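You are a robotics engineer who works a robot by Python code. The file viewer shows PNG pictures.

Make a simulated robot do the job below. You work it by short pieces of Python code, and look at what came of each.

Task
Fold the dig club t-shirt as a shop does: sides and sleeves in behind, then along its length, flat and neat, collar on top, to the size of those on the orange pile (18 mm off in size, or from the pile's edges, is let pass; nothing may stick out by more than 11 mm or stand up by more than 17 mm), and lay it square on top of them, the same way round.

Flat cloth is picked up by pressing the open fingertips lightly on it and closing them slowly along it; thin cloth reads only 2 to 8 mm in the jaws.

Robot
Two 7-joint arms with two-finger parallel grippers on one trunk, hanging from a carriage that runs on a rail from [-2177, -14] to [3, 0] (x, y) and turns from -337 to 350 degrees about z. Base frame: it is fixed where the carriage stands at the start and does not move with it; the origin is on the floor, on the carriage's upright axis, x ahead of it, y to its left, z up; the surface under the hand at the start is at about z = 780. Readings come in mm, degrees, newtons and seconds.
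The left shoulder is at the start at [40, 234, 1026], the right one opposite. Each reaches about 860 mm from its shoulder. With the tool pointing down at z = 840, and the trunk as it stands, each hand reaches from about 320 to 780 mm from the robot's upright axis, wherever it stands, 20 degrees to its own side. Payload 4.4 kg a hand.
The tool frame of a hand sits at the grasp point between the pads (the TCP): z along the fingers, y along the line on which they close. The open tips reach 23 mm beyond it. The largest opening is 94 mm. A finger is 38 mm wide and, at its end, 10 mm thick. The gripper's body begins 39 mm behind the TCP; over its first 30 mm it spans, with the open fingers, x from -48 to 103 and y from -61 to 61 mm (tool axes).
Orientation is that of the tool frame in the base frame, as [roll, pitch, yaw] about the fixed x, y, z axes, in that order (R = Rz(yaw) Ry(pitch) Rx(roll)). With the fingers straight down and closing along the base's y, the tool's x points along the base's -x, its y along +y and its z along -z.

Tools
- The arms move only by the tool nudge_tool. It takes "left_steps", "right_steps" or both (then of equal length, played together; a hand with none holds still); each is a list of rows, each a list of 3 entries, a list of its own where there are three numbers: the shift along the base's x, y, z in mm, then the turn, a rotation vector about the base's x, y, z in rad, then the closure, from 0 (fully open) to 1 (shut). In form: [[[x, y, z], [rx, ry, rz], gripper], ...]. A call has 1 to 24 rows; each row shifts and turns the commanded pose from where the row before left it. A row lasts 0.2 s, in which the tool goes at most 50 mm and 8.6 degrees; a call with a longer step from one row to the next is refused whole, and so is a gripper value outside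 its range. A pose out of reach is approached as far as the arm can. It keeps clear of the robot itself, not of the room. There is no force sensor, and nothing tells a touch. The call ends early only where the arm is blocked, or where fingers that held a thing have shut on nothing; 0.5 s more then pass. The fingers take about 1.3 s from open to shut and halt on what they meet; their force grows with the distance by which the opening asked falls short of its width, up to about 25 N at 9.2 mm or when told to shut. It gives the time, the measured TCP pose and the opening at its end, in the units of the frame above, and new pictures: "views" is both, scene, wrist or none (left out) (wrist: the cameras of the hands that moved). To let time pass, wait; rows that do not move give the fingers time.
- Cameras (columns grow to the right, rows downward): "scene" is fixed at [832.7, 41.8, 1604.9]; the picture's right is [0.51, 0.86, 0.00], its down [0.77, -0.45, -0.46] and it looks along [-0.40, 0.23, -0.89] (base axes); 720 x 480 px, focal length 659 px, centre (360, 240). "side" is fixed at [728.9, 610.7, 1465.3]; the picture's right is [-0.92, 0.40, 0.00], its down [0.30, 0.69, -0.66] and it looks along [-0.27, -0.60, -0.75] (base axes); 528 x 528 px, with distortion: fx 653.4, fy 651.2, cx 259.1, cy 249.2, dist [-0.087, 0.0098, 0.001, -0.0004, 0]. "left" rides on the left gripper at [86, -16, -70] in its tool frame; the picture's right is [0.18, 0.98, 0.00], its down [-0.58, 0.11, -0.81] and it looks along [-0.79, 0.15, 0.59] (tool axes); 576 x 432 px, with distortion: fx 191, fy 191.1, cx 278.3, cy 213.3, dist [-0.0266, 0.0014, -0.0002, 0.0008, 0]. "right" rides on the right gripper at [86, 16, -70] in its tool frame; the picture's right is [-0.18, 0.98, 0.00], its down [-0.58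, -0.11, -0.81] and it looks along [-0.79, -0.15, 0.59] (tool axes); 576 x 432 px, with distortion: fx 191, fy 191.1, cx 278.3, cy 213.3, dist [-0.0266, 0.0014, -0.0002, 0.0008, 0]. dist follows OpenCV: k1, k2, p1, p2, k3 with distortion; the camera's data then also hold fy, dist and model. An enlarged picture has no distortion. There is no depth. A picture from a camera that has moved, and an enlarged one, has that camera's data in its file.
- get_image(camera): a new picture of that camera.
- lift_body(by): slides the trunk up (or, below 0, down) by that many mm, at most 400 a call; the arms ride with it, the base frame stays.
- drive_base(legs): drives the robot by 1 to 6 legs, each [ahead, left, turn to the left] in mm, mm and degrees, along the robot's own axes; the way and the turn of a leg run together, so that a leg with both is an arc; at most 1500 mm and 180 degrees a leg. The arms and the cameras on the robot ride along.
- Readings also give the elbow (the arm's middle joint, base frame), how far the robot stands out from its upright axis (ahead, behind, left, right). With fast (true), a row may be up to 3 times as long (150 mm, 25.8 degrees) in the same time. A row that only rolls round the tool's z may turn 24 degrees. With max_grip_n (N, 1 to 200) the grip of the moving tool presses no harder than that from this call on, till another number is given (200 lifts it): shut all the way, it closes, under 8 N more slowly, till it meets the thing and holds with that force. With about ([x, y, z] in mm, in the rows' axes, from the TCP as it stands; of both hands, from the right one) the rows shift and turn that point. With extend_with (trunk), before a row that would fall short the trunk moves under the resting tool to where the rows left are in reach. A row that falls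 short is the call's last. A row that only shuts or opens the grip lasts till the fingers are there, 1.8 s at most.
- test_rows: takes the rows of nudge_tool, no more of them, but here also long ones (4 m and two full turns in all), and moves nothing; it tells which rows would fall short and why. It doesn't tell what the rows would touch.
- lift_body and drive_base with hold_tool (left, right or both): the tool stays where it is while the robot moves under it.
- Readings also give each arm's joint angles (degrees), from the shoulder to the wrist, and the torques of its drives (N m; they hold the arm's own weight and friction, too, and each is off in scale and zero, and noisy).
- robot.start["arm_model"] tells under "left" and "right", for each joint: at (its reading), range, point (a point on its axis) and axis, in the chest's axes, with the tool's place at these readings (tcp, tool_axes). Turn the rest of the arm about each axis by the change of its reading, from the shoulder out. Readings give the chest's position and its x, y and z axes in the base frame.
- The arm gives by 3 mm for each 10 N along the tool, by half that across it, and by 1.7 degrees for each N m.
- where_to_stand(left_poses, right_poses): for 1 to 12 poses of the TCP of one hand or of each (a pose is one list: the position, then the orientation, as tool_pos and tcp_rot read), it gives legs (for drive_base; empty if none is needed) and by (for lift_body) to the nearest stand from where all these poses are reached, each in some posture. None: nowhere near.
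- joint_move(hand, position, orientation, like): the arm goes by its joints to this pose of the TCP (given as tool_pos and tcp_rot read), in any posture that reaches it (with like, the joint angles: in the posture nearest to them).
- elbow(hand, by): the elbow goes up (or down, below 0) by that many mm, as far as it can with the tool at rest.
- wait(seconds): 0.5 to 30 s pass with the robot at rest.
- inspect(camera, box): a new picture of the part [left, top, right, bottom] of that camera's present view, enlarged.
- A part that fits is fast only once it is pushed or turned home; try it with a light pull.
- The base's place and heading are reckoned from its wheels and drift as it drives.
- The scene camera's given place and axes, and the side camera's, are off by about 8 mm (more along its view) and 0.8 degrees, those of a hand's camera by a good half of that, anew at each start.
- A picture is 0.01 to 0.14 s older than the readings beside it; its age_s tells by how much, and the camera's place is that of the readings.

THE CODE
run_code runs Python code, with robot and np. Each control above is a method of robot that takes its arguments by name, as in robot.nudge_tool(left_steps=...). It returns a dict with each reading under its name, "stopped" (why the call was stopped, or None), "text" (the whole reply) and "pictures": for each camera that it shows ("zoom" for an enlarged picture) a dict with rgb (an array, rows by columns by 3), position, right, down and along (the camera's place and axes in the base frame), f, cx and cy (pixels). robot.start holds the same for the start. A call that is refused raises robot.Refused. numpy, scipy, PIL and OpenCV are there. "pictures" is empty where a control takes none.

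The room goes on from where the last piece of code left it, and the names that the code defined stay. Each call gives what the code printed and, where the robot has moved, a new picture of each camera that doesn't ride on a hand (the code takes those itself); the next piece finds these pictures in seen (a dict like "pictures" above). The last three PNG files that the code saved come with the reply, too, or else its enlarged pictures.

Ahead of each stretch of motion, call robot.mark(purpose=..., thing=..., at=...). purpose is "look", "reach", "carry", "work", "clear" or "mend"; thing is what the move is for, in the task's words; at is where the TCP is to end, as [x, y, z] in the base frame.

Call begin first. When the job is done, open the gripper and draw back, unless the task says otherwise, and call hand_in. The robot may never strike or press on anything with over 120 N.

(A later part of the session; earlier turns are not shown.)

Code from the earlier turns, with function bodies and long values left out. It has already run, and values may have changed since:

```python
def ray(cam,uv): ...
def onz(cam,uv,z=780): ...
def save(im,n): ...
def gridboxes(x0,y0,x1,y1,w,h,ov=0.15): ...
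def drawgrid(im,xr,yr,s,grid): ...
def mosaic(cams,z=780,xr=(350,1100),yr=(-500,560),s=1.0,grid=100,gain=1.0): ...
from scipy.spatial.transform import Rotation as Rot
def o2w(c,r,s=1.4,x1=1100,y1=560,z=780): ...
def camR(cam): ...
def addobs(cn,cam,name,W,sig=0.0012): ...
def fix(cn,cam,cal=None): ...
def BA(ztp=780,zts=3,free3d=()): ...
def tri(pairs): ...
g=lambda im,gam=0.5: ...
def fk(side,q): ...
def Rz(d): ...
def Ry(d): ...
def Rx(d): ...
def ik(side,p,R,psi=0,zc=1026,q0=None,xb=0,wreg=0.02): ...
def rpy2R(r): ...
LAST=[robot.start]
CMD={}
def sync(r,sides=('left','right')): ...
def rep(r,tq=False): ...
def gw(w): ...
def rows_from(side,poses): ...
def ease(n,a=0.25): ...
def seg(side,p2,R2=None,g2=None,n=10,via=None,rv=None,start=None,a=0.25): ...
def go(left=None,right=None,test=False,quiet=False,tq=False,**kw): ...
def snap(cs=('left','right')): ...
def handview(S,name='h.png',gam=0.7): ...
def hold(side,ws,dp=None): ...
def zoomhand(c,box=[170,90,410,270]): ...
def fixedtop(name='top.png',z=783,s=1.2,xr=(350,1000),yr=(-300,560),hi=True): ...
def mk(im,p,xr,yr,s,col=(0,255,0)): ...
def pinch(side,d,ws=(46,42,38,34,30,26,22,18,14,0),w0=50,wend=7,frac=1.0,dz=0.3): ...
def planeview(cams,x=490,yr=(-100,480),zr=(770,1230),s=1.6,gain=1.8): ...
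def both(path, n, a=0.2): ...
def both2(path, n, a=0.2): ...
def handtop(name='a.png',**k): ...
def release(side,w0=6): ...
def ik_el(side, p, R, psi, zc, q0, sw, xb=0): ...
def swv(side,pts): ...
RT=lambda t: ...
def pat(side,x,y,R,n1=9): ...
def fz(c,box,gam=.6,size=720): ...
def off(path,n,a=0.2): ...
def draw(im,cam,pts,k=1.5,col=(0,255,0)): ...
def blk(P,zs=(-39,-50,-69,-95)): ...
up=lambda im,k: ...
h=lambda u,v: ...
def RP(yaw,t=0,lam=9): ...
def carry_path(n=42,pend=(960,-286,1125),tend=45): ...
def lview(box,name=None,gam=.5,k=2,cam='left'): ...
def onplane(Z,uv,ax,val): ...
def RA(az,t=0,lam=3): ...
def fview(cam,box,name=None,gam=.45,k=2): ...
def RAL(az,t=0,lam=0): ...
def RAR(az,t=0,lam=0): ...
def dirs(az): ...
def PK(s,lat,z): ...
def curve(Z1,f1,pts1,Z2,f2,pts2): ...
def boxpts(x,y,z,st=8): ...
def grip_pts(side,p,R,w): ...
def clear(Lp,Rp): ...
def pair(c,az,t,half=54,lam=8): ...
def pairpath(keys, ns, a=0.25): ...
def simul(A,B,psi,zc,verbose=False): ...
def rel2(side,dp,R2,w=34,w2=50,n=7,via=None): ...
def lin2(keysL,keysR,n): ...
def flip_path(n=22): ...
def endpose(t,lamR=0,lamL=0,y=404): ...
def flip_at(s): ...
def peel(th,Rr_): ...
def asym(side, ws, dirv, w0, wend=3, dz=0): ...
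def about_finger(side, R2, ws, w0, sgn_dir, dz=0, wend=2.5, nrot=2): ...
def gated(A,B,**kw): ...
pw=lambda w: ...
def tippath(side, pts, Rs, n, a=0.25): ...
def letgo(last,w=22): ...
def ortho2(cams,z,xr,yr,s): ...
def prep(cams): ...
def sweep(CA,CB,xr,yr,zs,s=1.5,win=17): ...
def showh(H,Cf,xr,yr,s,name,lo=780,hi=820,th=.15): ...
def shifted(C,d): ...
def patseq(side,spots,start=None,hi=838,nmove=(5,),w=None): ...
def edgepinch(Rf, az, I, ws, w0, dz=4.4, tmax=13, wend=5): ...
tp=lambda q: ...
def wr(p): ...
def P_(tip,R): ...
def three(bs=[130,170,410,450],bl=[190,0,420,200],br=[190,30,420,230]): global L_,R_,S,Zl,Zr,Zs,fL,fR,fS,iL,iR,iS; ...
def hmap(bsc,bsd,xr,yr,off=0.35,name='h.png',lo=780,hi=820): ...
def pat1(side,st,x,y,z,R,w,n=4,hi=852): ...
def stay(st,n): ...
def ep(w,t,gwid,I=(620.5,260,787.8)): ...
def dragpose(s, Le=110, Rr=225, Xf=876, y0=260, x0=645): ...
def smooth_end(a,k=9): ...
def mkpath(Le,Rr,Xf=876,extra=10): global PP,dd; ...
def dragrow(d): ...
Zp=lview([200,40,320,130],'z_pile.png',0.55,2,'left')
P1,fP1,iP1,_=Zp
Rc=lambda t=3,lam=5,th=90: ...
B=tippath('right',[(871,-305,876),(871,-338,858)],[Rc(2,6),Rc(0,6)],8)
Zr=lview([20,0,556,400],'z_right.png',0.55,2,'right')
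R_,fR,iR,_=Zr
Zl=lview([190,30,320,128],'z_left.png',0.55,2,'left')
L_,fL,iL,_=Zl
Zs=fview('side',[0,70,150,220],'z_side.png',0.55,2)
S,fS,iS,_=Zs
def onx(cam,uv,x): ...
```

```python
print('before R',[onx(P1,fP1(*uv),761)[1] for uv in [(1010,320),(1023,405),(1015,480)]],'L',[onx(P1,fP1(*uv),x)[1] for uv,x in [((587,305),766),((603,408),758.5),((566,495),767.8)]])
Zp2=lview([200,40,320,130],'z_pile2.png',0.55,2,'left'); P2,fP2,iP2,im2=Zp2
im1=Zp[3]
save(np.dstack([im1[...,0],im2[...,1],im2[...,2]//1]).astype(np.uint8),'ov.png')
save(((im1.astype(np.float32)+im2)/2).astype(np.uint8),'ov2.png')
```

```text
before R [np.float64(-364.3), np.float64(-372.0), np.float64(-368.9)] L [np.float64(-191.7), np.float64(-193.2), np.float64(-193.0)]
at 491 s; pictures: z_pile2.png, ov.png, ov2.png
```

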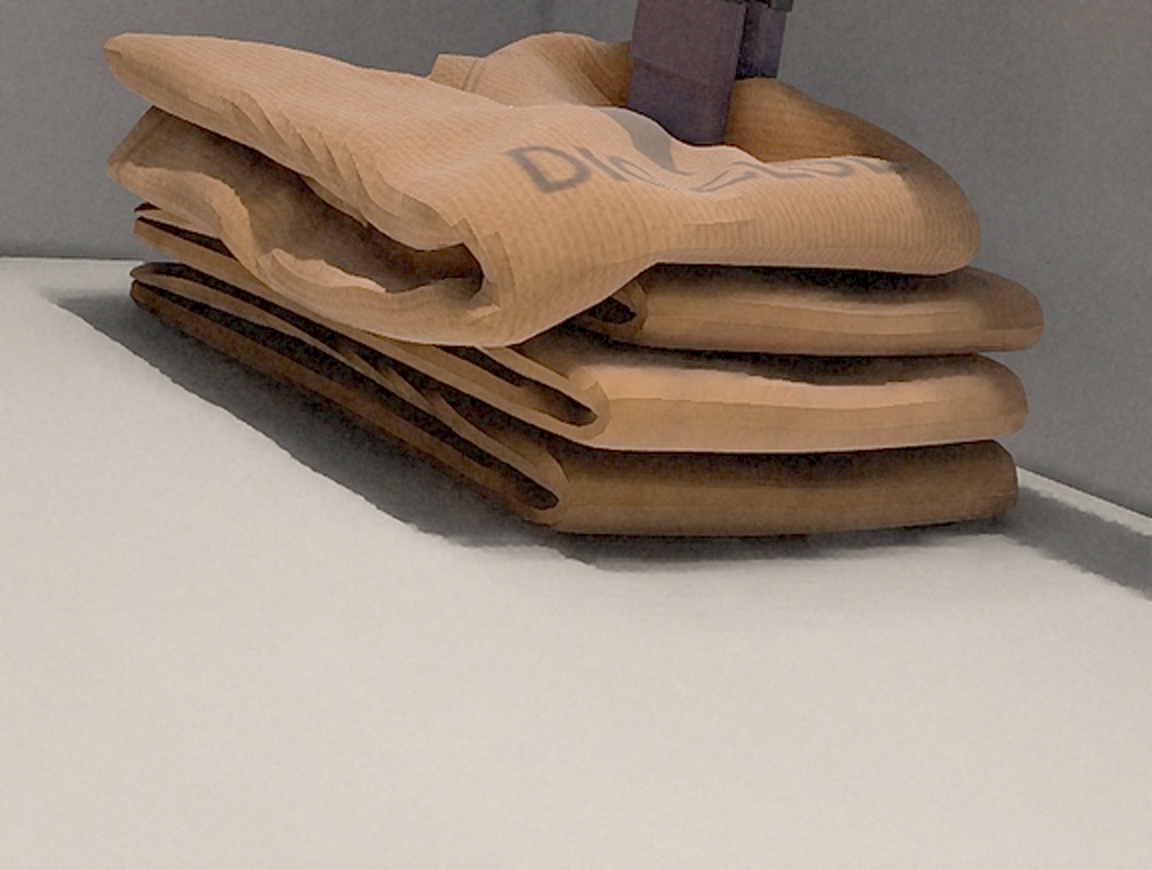

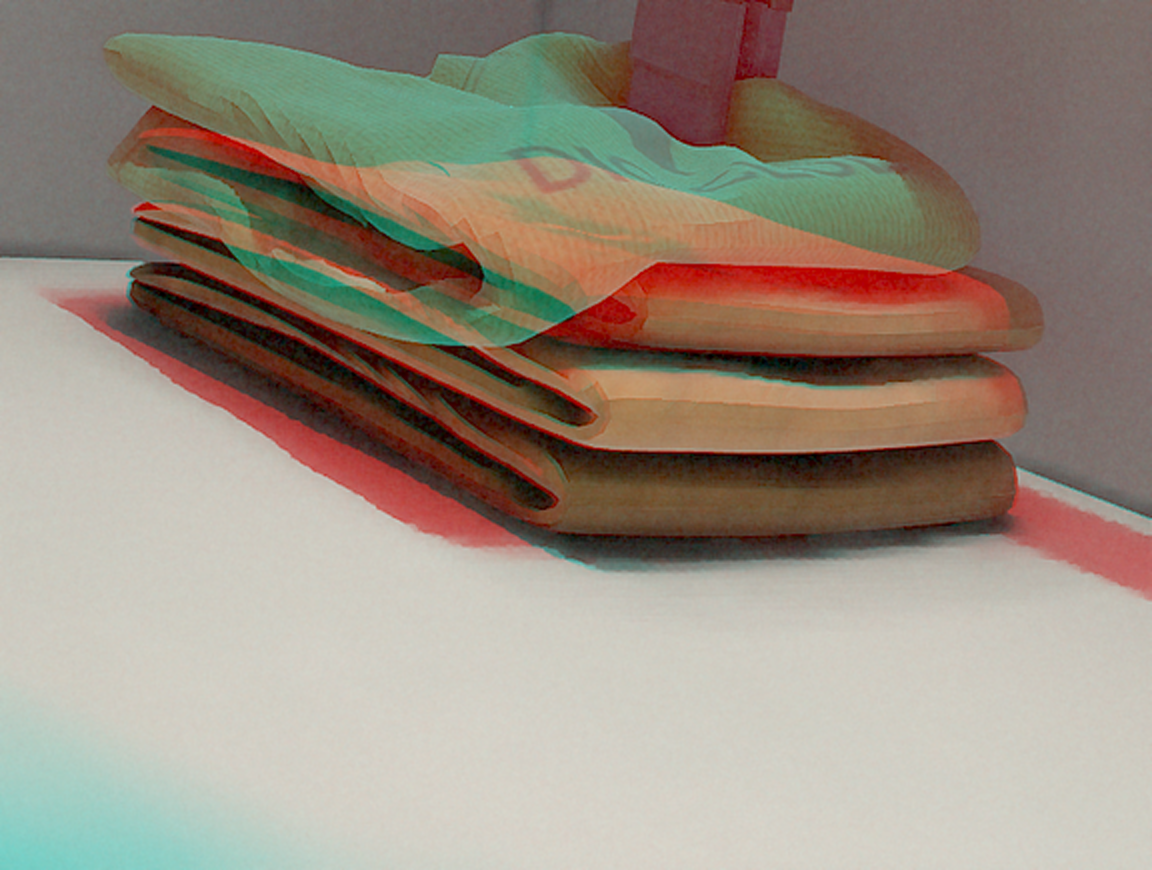

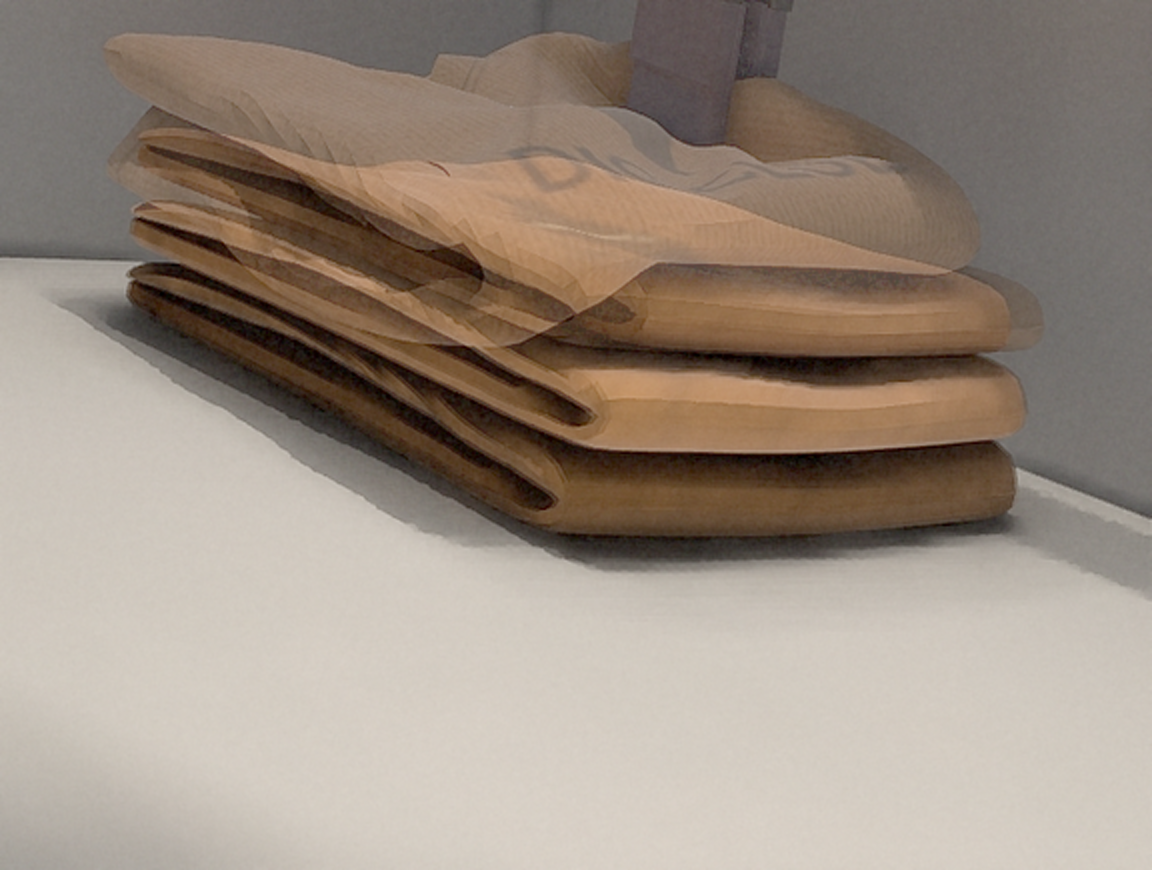

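```python
print('now R',[onx(P2,fP2(*uv),761)[1:] for uv in [(1044,322),(1028,403),(1018,480)]],'L',[onx(P2,fP2(*uv),x)[1:] for uv,x in [((645,305),766),((609,408),758.5),((569,495),767.8)]])
print('underside',[onx(P2,fP2(*uv),770) for uv in [(660,262),(800,264),(940,273)]])
robot.mark(purpose='mend',thing='top shirt of the orange pile (dragged 20 mm; slide it back)',at=[871,-316,871])
B=tippath('right',[(873,-337,849)],[Rc(0,4)],4)
r=gated(None,B,tq=True)
```

```text
now R [array([-381.2,  832.8]), array([-373.8,  811.5]), array([-369.7,  792. ])] L [array([-211.8,  833.9]), array([-194.7,  813.2]), array([-193.4,  792.4])]
underside [array([ 770. , -220.2,  843. ]), array([ 770. , -276.5,  843.9]), array([ 770. , -340.8,  843.1])]
max step [(np.float64(2.9), np.float64(0.6))]
every row is in reach
t 492.4 stopped None base [0.1, 4.1, 51.2] chest [0.9, -0.5, 1054.1] out [480.0, 90.0, 300.0, 940.0]
  left [486.4 110.1 945.7] err [1.4 0.1 0.7] rerr [-0.  -0.1 -0.1] w 89.9 q [78, -8, -81, 89, 78, -42, -1] elb [132.0, 405.0, 980.0]
    tq [20.87, -1.89, 9.5, 1.8, 0.03, 0.59, -0.03]
  right [ 872.2 -337.   875.6] err [0.8 0.  3.7] rerr [0.2 0.2 0.2] w 6.7 q [103, 85, -114, 32, 100, -82, -2] elb [537.0, -297.0, 1057.0]
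    tq [5.18, -4.56, 3.22, -0.76, -0.16, 0.55, -0.19]
at 492 s; pictures: scene, side
```

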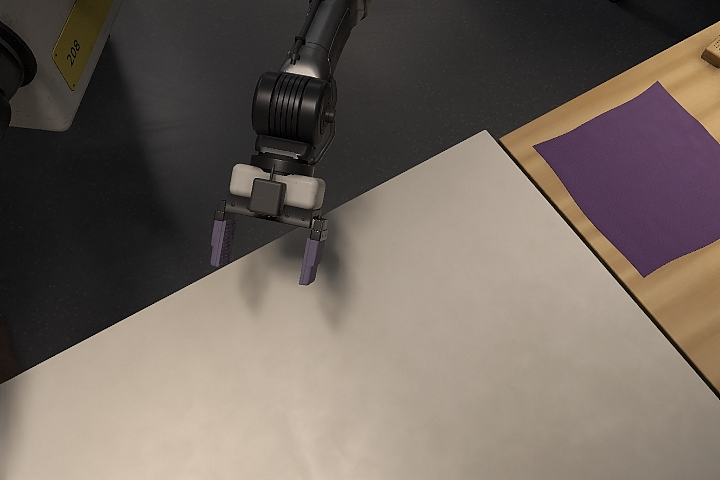

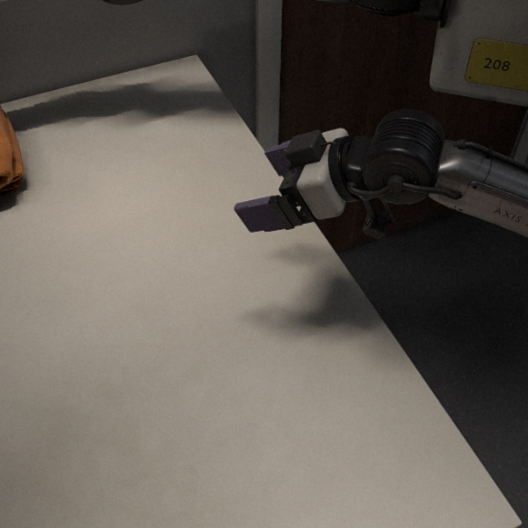

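```python
def tp(tip,R,g=1.0): return (np.array(tip,float)-R[:,2]*23,R,g)
Rk=Rc(0,4)
B=[tp((873,-337,852.0),Rk)]+[tp((873,-337+d,852.0),Rk) for d in (1.5,4.5,7.5,10)]
r=gated(None,B,tq=True)
def pilelook():
    global P2,fP2,iP2,R_,fR,iR
    P2,fP2,iP2,_=lview([200,40,320,130],'z_pile2.png',0.55,2,'left')
    R_,fR,iR,_=lview([20,0,556,400],'z_right.png',0.5,2,'right')
pilelook()
```

```text
max step [(np.float64(3.0), np.float64(0.0))]
every row is in reach
t 493.8 stopped None base [0.1, 4.1, 51.2] chest [0.5, -0.8, 1053.9] out [480.0, 90.0, 300.0, 940.0]
  left [486.  109.8 945.7] err [ 1.  -0.2  0.7] rerr [-0.1 -0.1 -0.1] w 89.9 q [78, -8, -81, 89, 78, -42, -1] elb [132.0, 405.0, 980.0]
    tq [21.08, -1.88, 9.36, 2.11, -0.01, 0.59, 0.03]
  right [ 872.1 -329.3  876.9] err [ 0.7 -2.3  2. ] rerr [-0.2  0.2  0.1] w 6.6 q [104, 85, -113, 35, 98, -82, 0] elb [536.0, -299.0, 1057.0]
    tq [6.69, -6.85, 4.66, 0.26, 0.29, 0.35, -0.13]
at 494 s; pictures: scene, side, z_pile2.png, z_right.png
```

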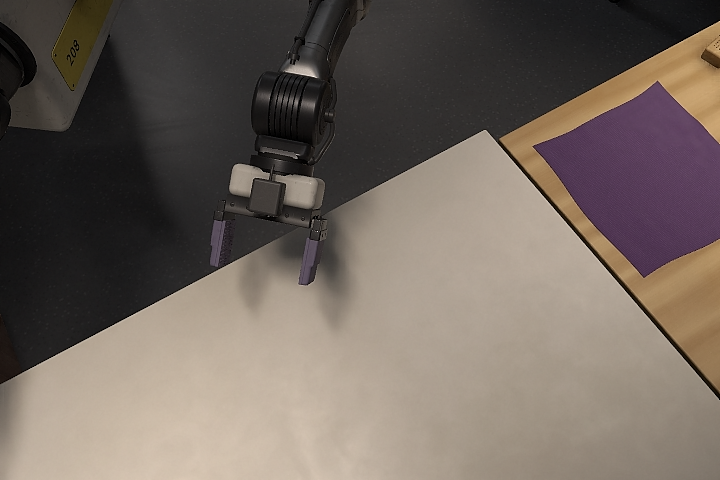

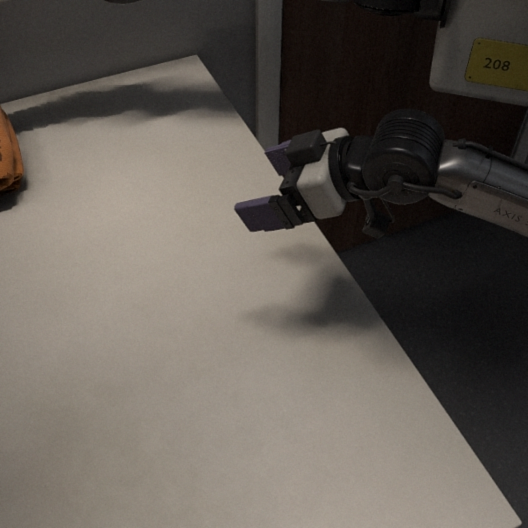

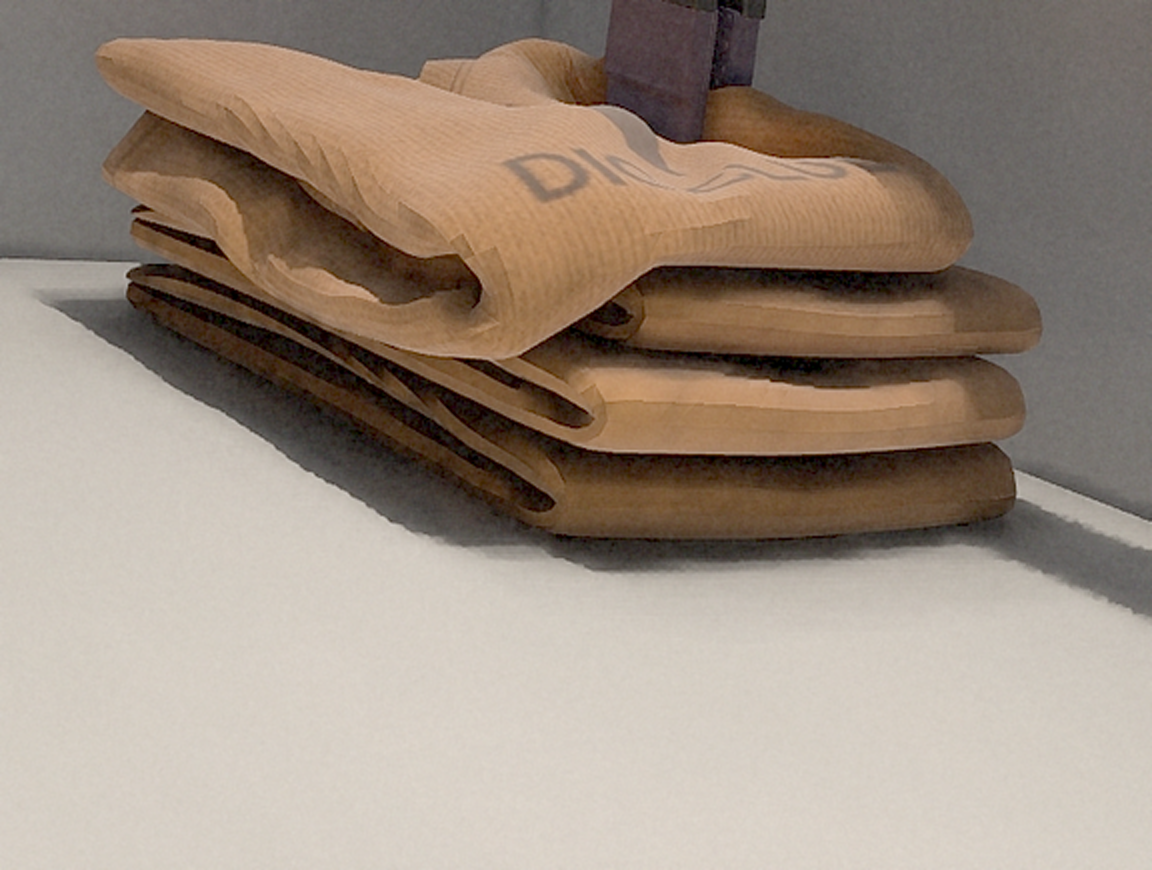

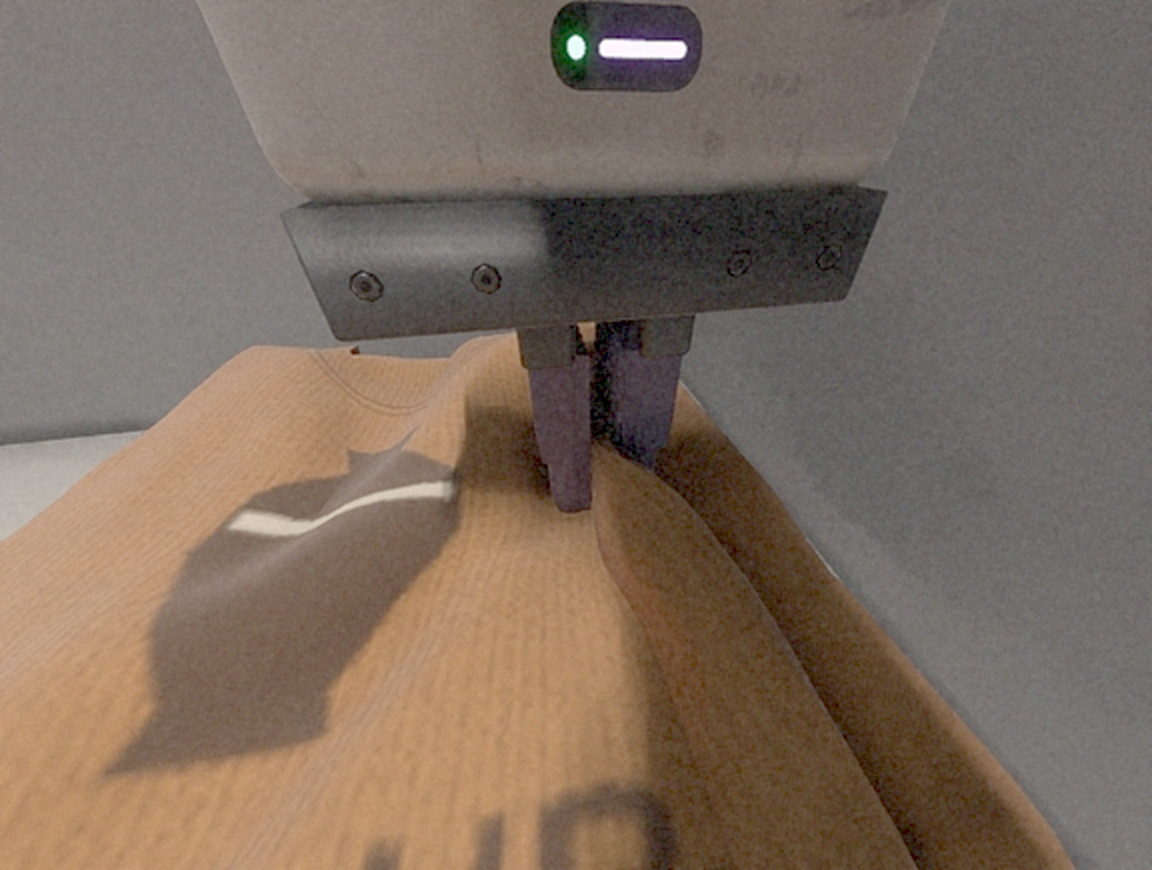

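```python
pt=np.array(LAST[0]['right_tool_pos']); Rt=Rot.from_euler('xyz',LAST[0]['right_tcp_rot'],degrees=True).as_matrix()
def tool_hit(uv,ax,val):
    d=Rt.T@ray(R_,fR(*uv))[0]; o=Rt.T@(R_['position']-pt); return (o+d*(val-o[ax])/d[ax]).round(1)
for uv in [(333,340),(845,297)]: print('bar low',tool_hit(uv,2,-39))
x0=tool_hit((333,340),2,-39)[0]
for uv in [(281,213),(887,191),(270,170),(200,0),(885,150),(945,0)]: print(uv,tool_hit(uv,0,x0))
for uv in [(555,510),(590,510),(545,462),(530,368),(520,365),(655,465),(667,445),(682,355),(692,350)]: print('finger',uv,tool_hit(uv,0,19),tool_hit(uv,0,15))
for uv in [(690,392),(780,500),(900,650),(1070,865)]: print('pile right edge',onz(R_,fR(*uv),833)[0].round(),onz(R_,fR(*uv),838)[0].round())
```

```text
bar low [ 18.7  51.  -39. ]
bar low [ 17.7 -52.5 -39. ]
(281, 213) [ 18.7  50.2 -59.4]
(887, 191) [ 18.7 -51.3 -59.6]
(270, 170) [ 18.7  49.2 -64.7]
(200, 0) [ 18.7  48.8 -81. ]
(885, 150) [ 18.7 -47.6 -66. ]
(945, 0) [ 18.7 -48.1 -84. ]
finger (555, 510) [19.  15.1 16.7] [15.  15.1 21.8]
finger (590, 510) [19.   5.3 19.1] [15.   4.6 24.3]
finger (545, 462) [19.  16.4 -2.3] [15.  16.4  1.7]
finger (530, 368) [ 19.   17.3 -29.5] [ 15.   17.3 -27.2]
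finger (520, 365) [ 19.   19.2 -30.5] [ 15.   19.4 -28.2]
finger (655, 465) [ 19.  -12.7   4.3] [ 15.  -14.4   8.7]
finger (667, 445) [ 19.  -15.3  -2.5] [ 15.  -17.2   1.4]
finger (682, 355) [ 19.  -15.6 -29.1] [ 15.  -17.5 -26.7]
finger (692, 350) [ 19.  -17.8 -30.1] [ 15.  -19.8 -27.8]
pile right edge [ 947. -396.  833.] [ 939. -392.  838.]
pile right edge [ 866. -398.  833.] [ 862. -394.  838.]
pile right edge [ 814. -398.  833.] [ 812. -394.  838.]
pile right edge [ 777. -398.  833.] [ 778. -394.  838.]
at 494 s; pictures: none, as the robot has not moved
```

```python
robot.mark(purpose='carry',thing='folded dig club t-shirt onto the orange pile',at=[869,-362,880])
B=tippath('right',[(872,-335,876),(871,-348,897),(871,-364,890)],[Rc(-2,4.5),Rc(-5,5),Rc(-9,5)],11)
simul([(*CMD['left'],1)]*2,[B[5],B[-1]],51.2,1053,True)
r=gated(None,B,tq=True)
def pilelook(bl=[196,28,328,127]):
    global P2,fP2,iP2,R_,fR,iR,S,fS,iS
    S,fS,iS,_=fview('side',[0,70,150,220],'z_side.png',0.55,2)
    P2,fP2,iP2,_=lview(bl,'z_pile2.png',0.55,2,'left')
    R_,fR,iR,_=lview([20,0,556,400],'z_right.png',0.5,2,'right')
pilelook([196,36,328,135])
```

```text
0 [485. 110. 945.] [ 78  -8 -81  89  78 -42   0] 0.0 [133. 405. 979.] | [ 870. -339.  912.] [ 111   87 -109   38   86  -87    2] 0.0 [ 530. -309. 1062.]
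1 [485. 110. 945.] [ 78  -8 -81  89  78 -42   0] 0.0 [133. 405. 979.] | [ 869. -360.  913.] [ 112   87 -110   37   80  -87    2] 0.0 [ 529. -310. 1061.]
max step [(np.float64(8.6), np.float64(1.7))]
every row is in reach
t 496.7 stopped None base [0.1, 4.1, 51.2] chest [0.0, 0.1, 1053.9] out [480.0, 90.0, 300.0, 950.0]
  left [485.5 110.9 945.6] err [0.5 0.9 0.6] rerr [-0.  -0.1 -0.1] w 89.9 q [78, -8, -81, 89, 78, -42, -1] elb [132.0, 405.0, 980.0]
    tq [21.7, -2.0, 9.42, 1.86, 0.02, 0.55, -0.07]
  right [ 868.9 -359.9  912.7] err [-0.1  0.5  0.1] rerr [ 0.2 -0.1  0.3] w 6.6 q [110, 87, -108, 37, 80, -87, 2] elb [529.0, -311.0, 1062.0]
    tq [6.18, -8.75, 5.41, -0.14, -0.29, 0.26, -0.11]
at 497 s; pictures: scene, side, z_side.png, z_pile2.png, z_right.png
```

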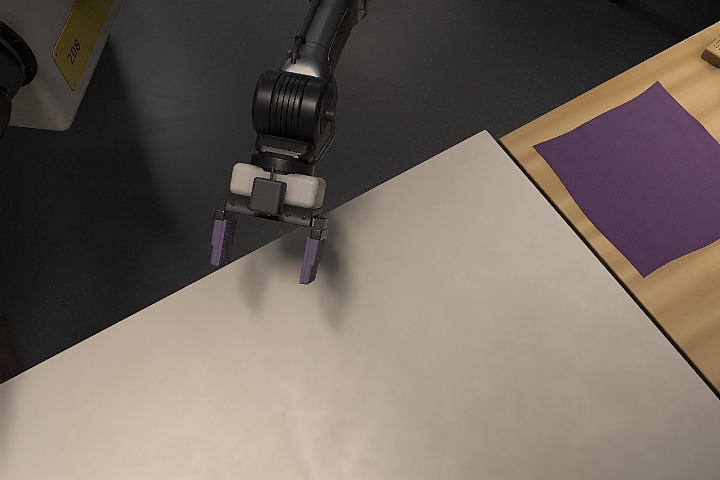

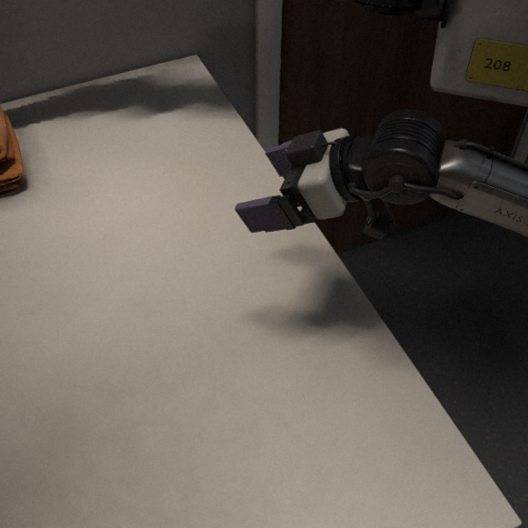

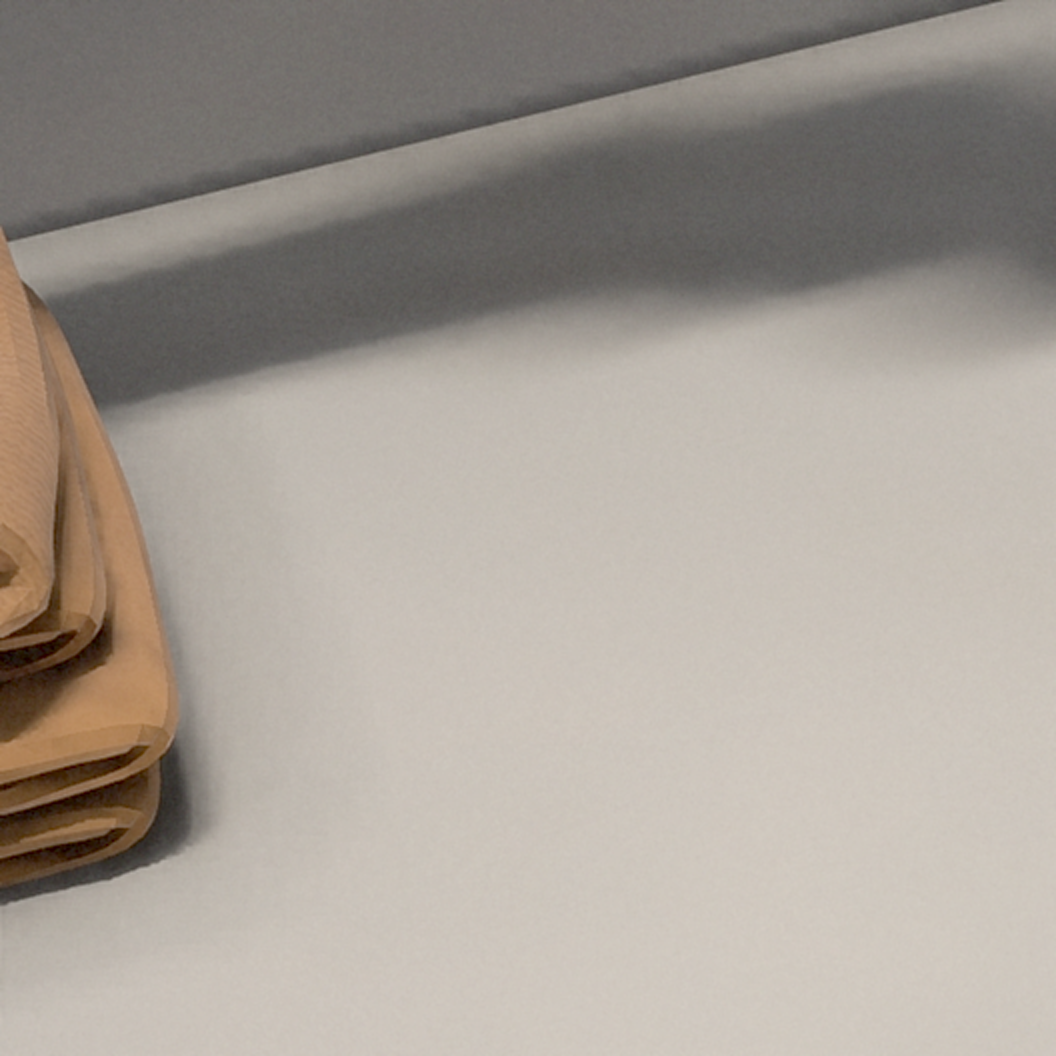

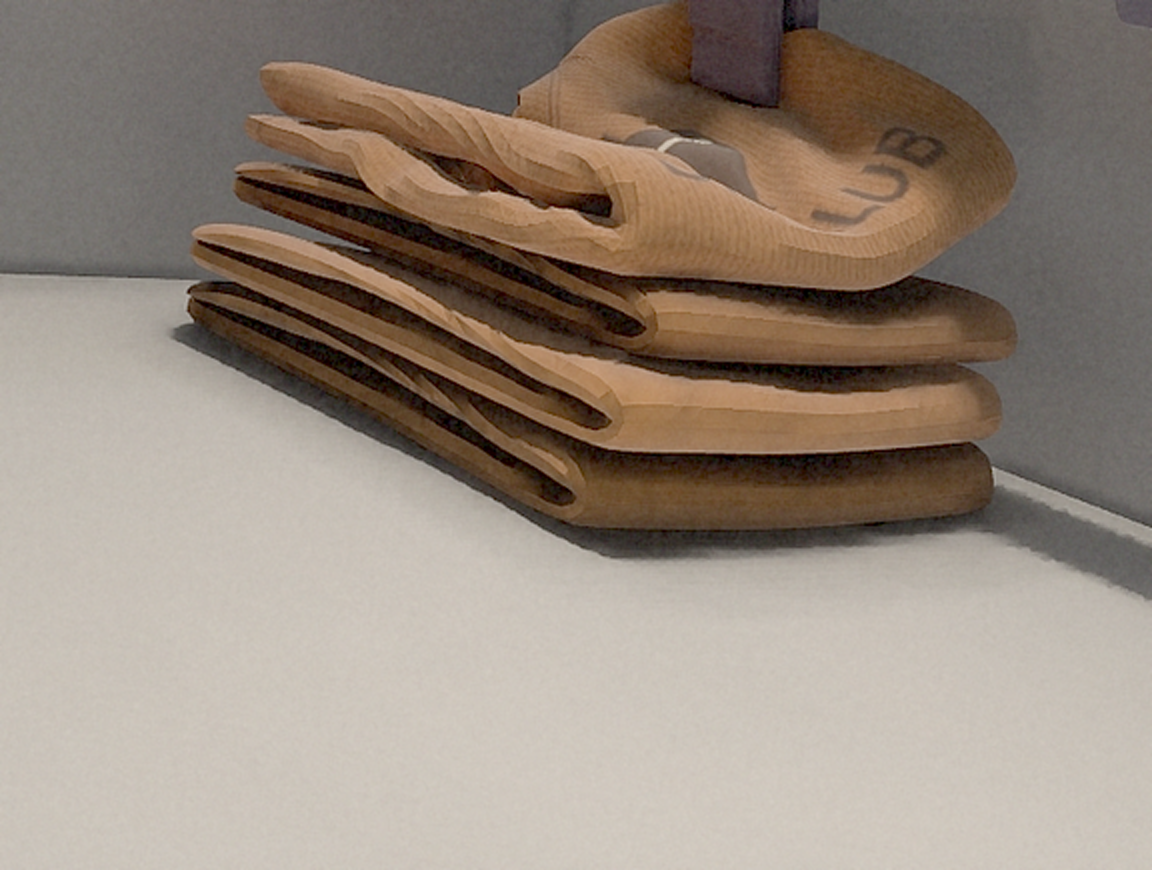

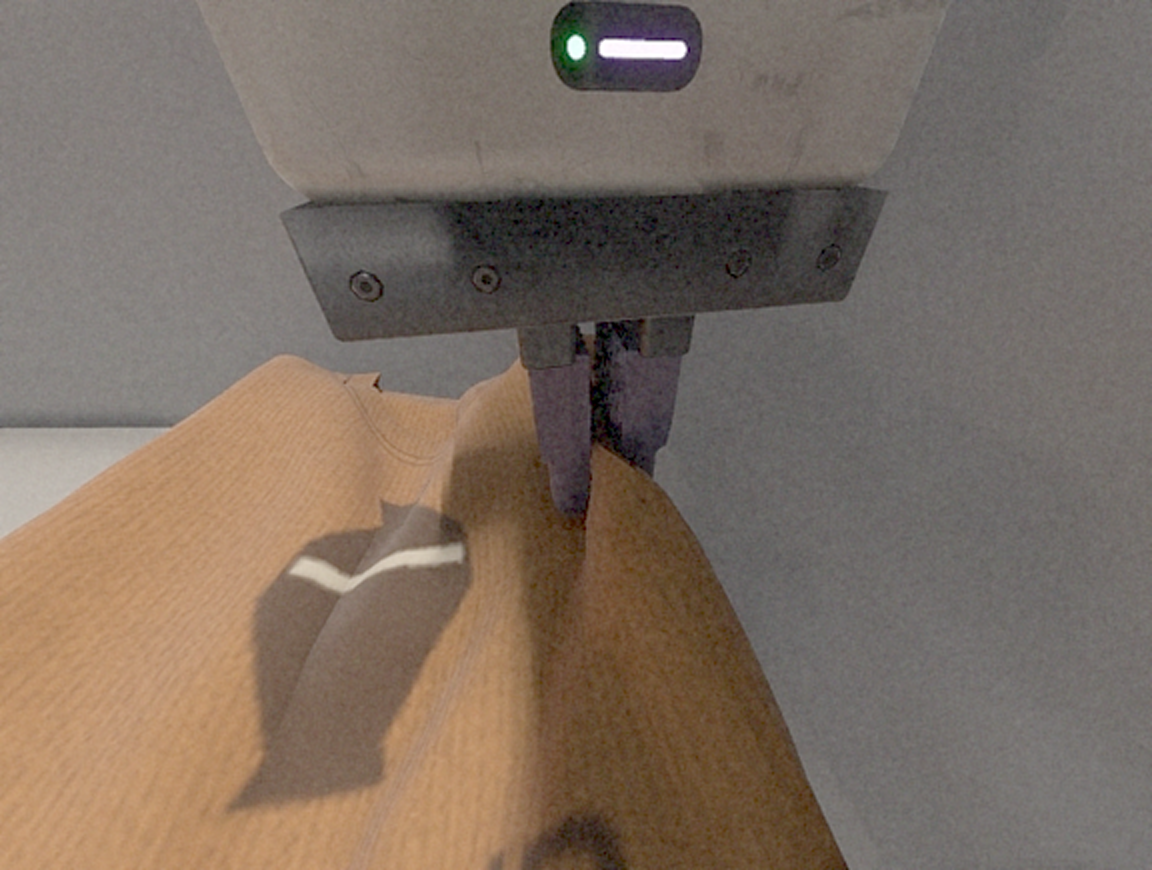

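```python
print('pile R',[onx(P2,fP2(*uv),761)[1:] for uv in [(1017,337),(1002,410),(994,478)]],'L',[onx(P2,fP2(*uv),x)[1:] for uv,x in [((659,320),766),((626,410),758.5),((587,492),767.8)]])
print('top shirt near-left',tri([(S,fS(100,622)),(P2,fP2(655,320))]),'mid',tri([(S,fS(173,735)),(P2,fP2(622,412))]))
print('packet rear fold corner',tri([(S,fS(48,595)),(P2,fP2(632,225))]))
print('rear shoulder',tri([(R_,fR(275,357)),(P2,fP2(262,72))]))
print('neck',tri([(R_,fR(378,377)),(P2,fP2(518,92))]))
print('hem corner',onx(P2,fP2(246,124),982),'pile shoulders',onx(P2,fP2(235,178),977),onx(P2,fP2(192,245),975),onx(P2,fP2(187,300),977))
curve(S,fS,[(5,240),(25,320),(48,410),(56,500)],P2,fP2,[(1015,175),(950,225),(870,255),(780,255),(700,235),(640,225)])
```

```text
pile R [array([-381.3,  832.2]), array([-373.7,  811.1]), array([-370.1,  792.1])] L [array([-213.7,  833.7]), array([-196.2,  813.9]), array([-194. ,  792.4])]
top shirt near-left (array([ 765.54742065, -211.03325133,  833.46408314]), [0.6, 0.6]) mid (array([ 758.57660156, -193.96629335,  812.91687013]), [0.9, 0.9])
packet rear fold corner (array([ 771.65229236, -201.44462022,  854.23550645]), [3.5, 3.5])
rear shoulder (array([ 992.17299705, -213.51815163,  868.44302131]), [1.6, 1.6])
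neck (array([ 925.51137234, -285.80857707,  884.38229455]), [9.2, 9.2])
hem corner [ 982.  -204.5  848.9] pile shoulders [ 977.  -200.7  830.7] [ 975.  -186.   807.9] [ 977.  -189.5  789.6]
(5, 240) [904. 242.] [ 762. -319.  859.] [0.4, 0.4]
(25, 320) [857. 255.] [ 762. -295.  854.] [0.3, 0.3]
(48, 410) [786. 255.] [ 763. -263.  852.] [0.3, 0.3]
(56, 500) [691. 234.] [ 766. -224.  856.] [0.2, 0.2]
at 497 s; pictures: none, as the robot has not moved
```

```python
Rk=Rc(-14,5)
B=tippath('right',[(871,-369,872),(871,-371,857)],[Rc(-12,5),Rk],6)
yv=Rk[:,1]*np.sign(Rk[1,1]); p=B[-1][0]
B+=[(p,Rk,gw(15)),(p-yv*4.2,Rk,gw(22)),(p-yv*7.7,Rk,gw(28)),(p-yv*10.7,Rk,gw(28))]
st=B[-1]
B+=seg('right',st[0]+np.array([0,8,46]),Rc(-20,5),n=6,start=st)
def wallgap(b,hw=54):
    p,R,g_=b; w=94*(1-g_); pts=[p+R@np.array([x,y,z]) for x in (-20,20) for y in (-max(hw,w/2+17),max(hw,w/2+17)) for z in (-39,-60,-100)]+[p+R@np.array([x,y,23]) for x in (-19,19) for y in (-w/2-11,w/2+11)]
    return round(min(q[1] for q in pts)+438,1), round((p-R[:,2]*190)[1]-58+438,1)
print([wallgap(b) for b in B])
r=gated(None,B,tq=True)
robot.mark(purpose='clear',thing='folded dig club t-shirt',at=[float(v) for v in B[-1][0].round()])
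pilelook([196,36,328,135])
```

```text
[(np.float64(30.0), np.float64(50.3)), (np.float64(29.4), np.float64(52.3)), (np.float64(29.1), np.float64(54.6)), (np.float64(29.1), np.float64(56.9)), (np.float64(29.4), np.float64(59.3)), (np.float64(29.6), np.float64(60.5)), (np.float64(29.6), np.float64(60.5)), (np.float64(25.5), np.float64(56.5)), (np.float64(22.1), np.float64(53.1)), (np.float64(19.2), np.float64(50.1)), (np.float64(20.5), np.float64(52.8)), (np.float64(23.2), np.float64(58.3)), (np.float64(25.9), np.float64(63.7)), (np.float64(28.7), np.float64(69.2)), (np.float64(31.4), np.float64(74.6)), (np.float64(32.8), np.float64(77.2))]
max step [(np.float64(9.4), np.float64(1.2))]
every row is in reach
t 500.5 stopped None base [0.1, 4.1, 51.2] chest [0.0, -0.1, 1053.9] out [480.0, 90.0, 300.0, 940.0]
  left [485.5 110.6 945.5] err [0.5 0.6 0.5] rerr [-0.1 -0.1 -0.1] w 89.9 q [78, -8, -81, 89, 78, -42, -1] elb [132.0, 405.0, 980.0]
    tq [21.16, -1.77, 9.46, 2.24, 0.04, 0.57, -0.02]
  right [ 868.7 -367.4  927.9] err [-0.1  0.4  0.1] rerr [ 0.2  0.2 -0.2] w 27.5 q [110, 87, -106, 41, 68, -90, 6] elb [530.0, -310.0, 1063.0]
    tq [6.28, -8.42, 5.1, 0.4, -0.54, 0.06, -0.16]
at 501 s; pictures: scene, side, z_side.png, z_pile2.png, z_right.png
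```

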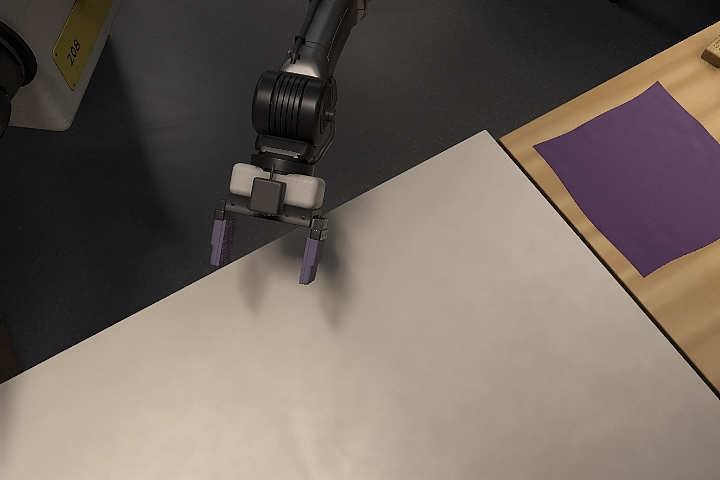

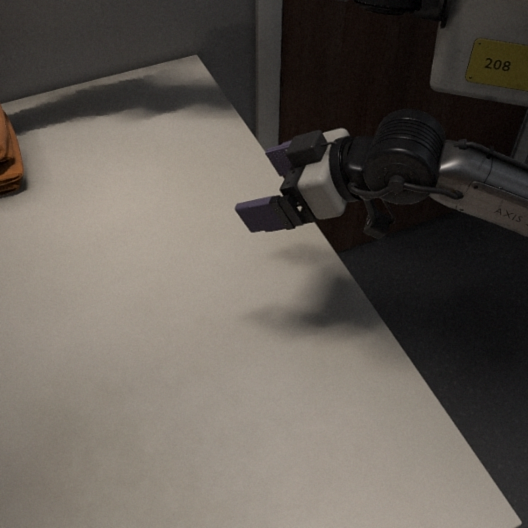

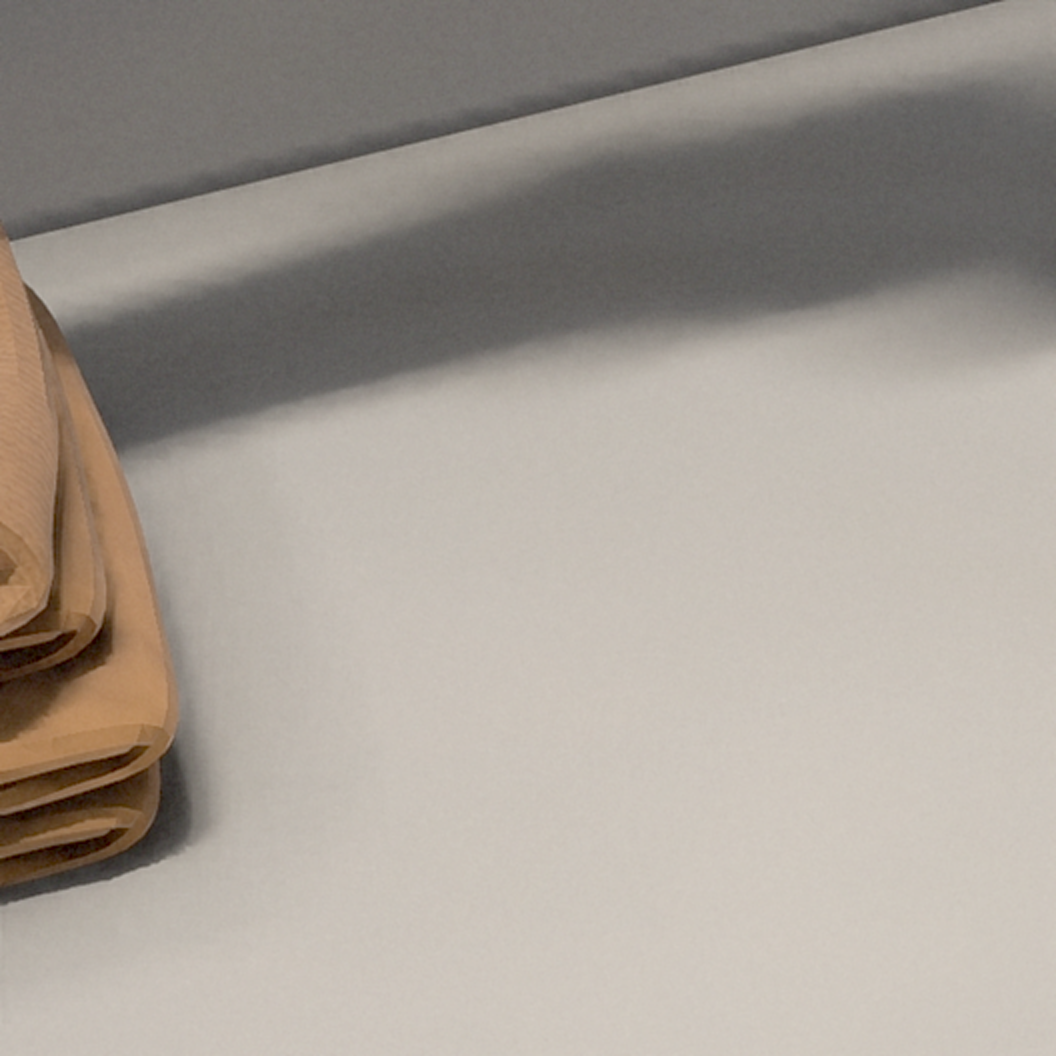

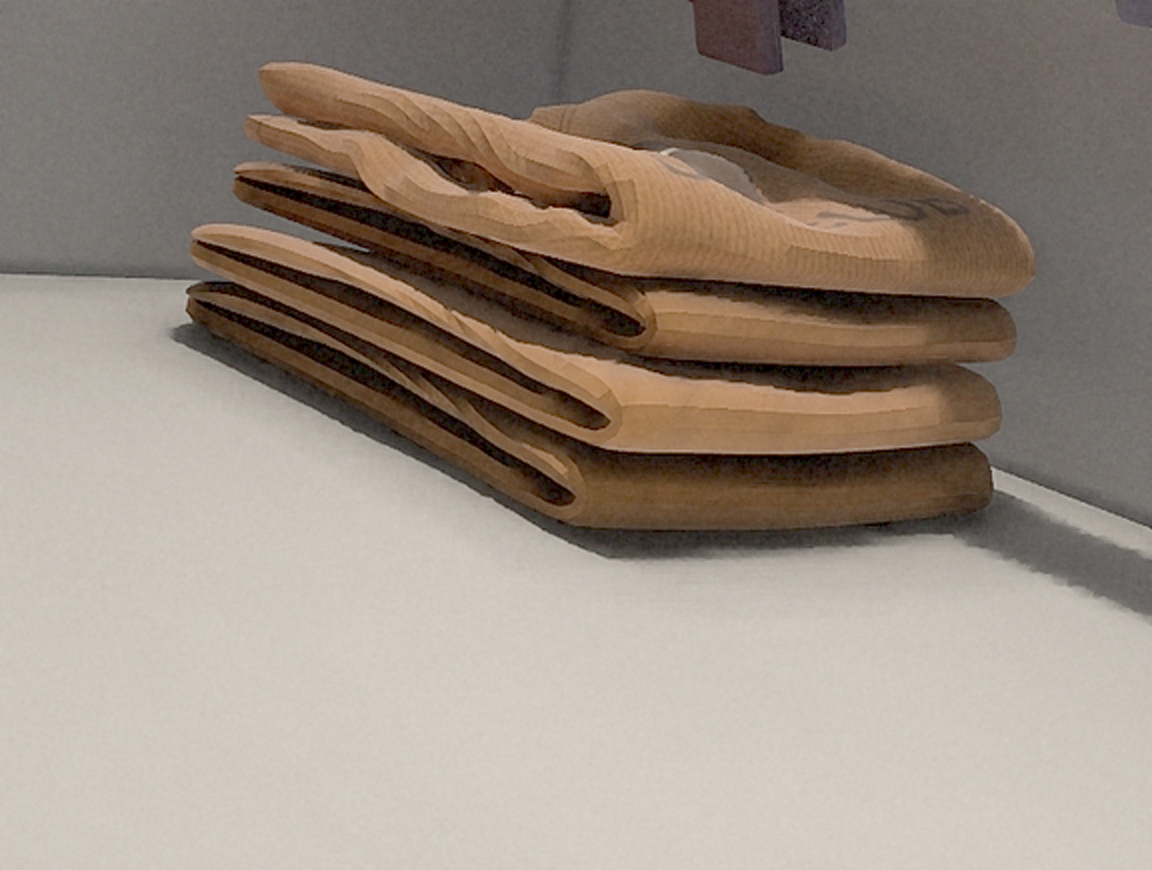

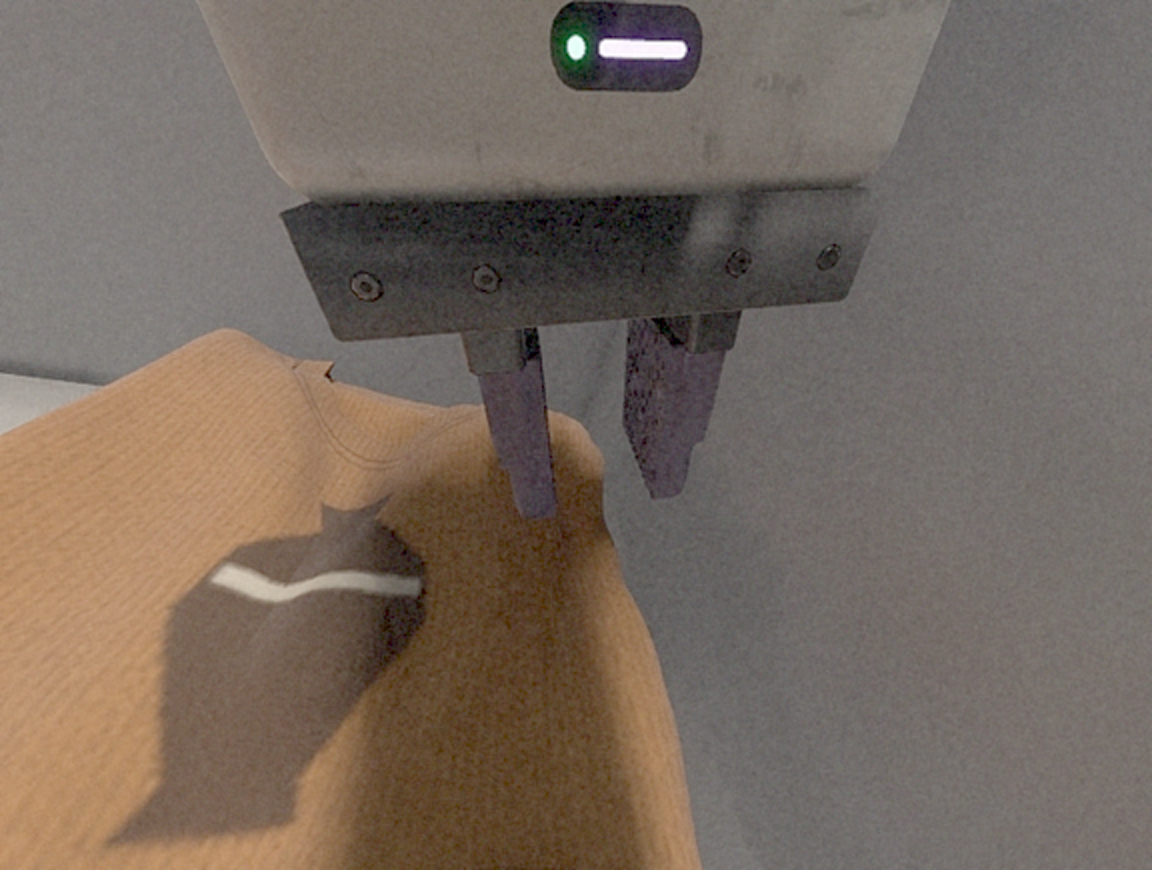

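```python
print(R_['position'])
print('right edge (right cam silhouette vs left cam top silhouette)')
curve(R_,fR,[(603,465),(605,520),(630,600),(660,680),(685,780),(698,860)],P2,fP2,[(640,90),(700,100),(750,108),(775,125),(850,142),(900,165),(1000,208),(1030,250)])
for uv in [(603,465),(605,520),(630,600),(660,680),(685,780),(698,860)]: print(uv,[onz(R_,fR(*uv),z)[0].round().tolist() for z in (850,865,880)])
print('lead corner',onx(P2,fP2(1035,272),761),onx(P2,fP2(1035,272),766))
print('neck L',tri([(R_,fR(332,363)),(P2,fP2(262,72))]))
Zr2=lview([230,80,420,223],'z_right2.png',0.4,2,'right')
```

```text
[ 777.03825768 -327.5582658   980.55789713]
right edge (right cam silhouette vs left cam top silhouette)
(603, 465) [736. 106.] [ 904. -395.  883.] [0.0, 0.0]
(605, 520) [780. 126.] [ 875. -389.  879.] [0.1, 0.1]
(630, 600) [845. 141.] [ 842. -389.  879.] [0.4, 0.4]
(660, 680) [896. 163.] [ 821. -393.  875.] [0.3, 0.3]
(685, 780) [943. 183.] [ 801. -393.  872.] [0.1, 0.1]
(698, 860) [964. 193.] [ 789. -391.  871.] [0.5, 0.5]
(603, 465) [[946.0, -417.0, 850.0], [927.0, -407.0, 865.0], [907.0, -397.0, 880.0]]
(605, 520) [[902.0, -407.0, 850.0], [888.0, -398.0, 865.0], [874.0, -389.0, 880.0]]
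(630, 600) [[860.0, -407.0, 850.0], [851.0, -398.0, 865.0], [841.0, -389.0, 880.0]]
(660, 680) [[831.0, -409.0, 850.0], [825.0, -400.0, 865.0], [819.0, -390.0, 880.0]]
(685, 780) [[805.0, -407.0, 850.0], [802.0, -398.0, 865.0], [799.0, -389.0, 880.0]]
(698, 860) [[791.0, -403.0, 850.0], [789.0, -395.0, 865.0], [788.0, -386.0, 880.0]]
lead corner [ 761.  -391.5  851.9] [ 766.  -399.4  851.1]
neck L (array([1029.82853544, -246.75264985,  853.65594782]), [11.7, 11.7])
at 501 s; pictures: z_right2.png
```

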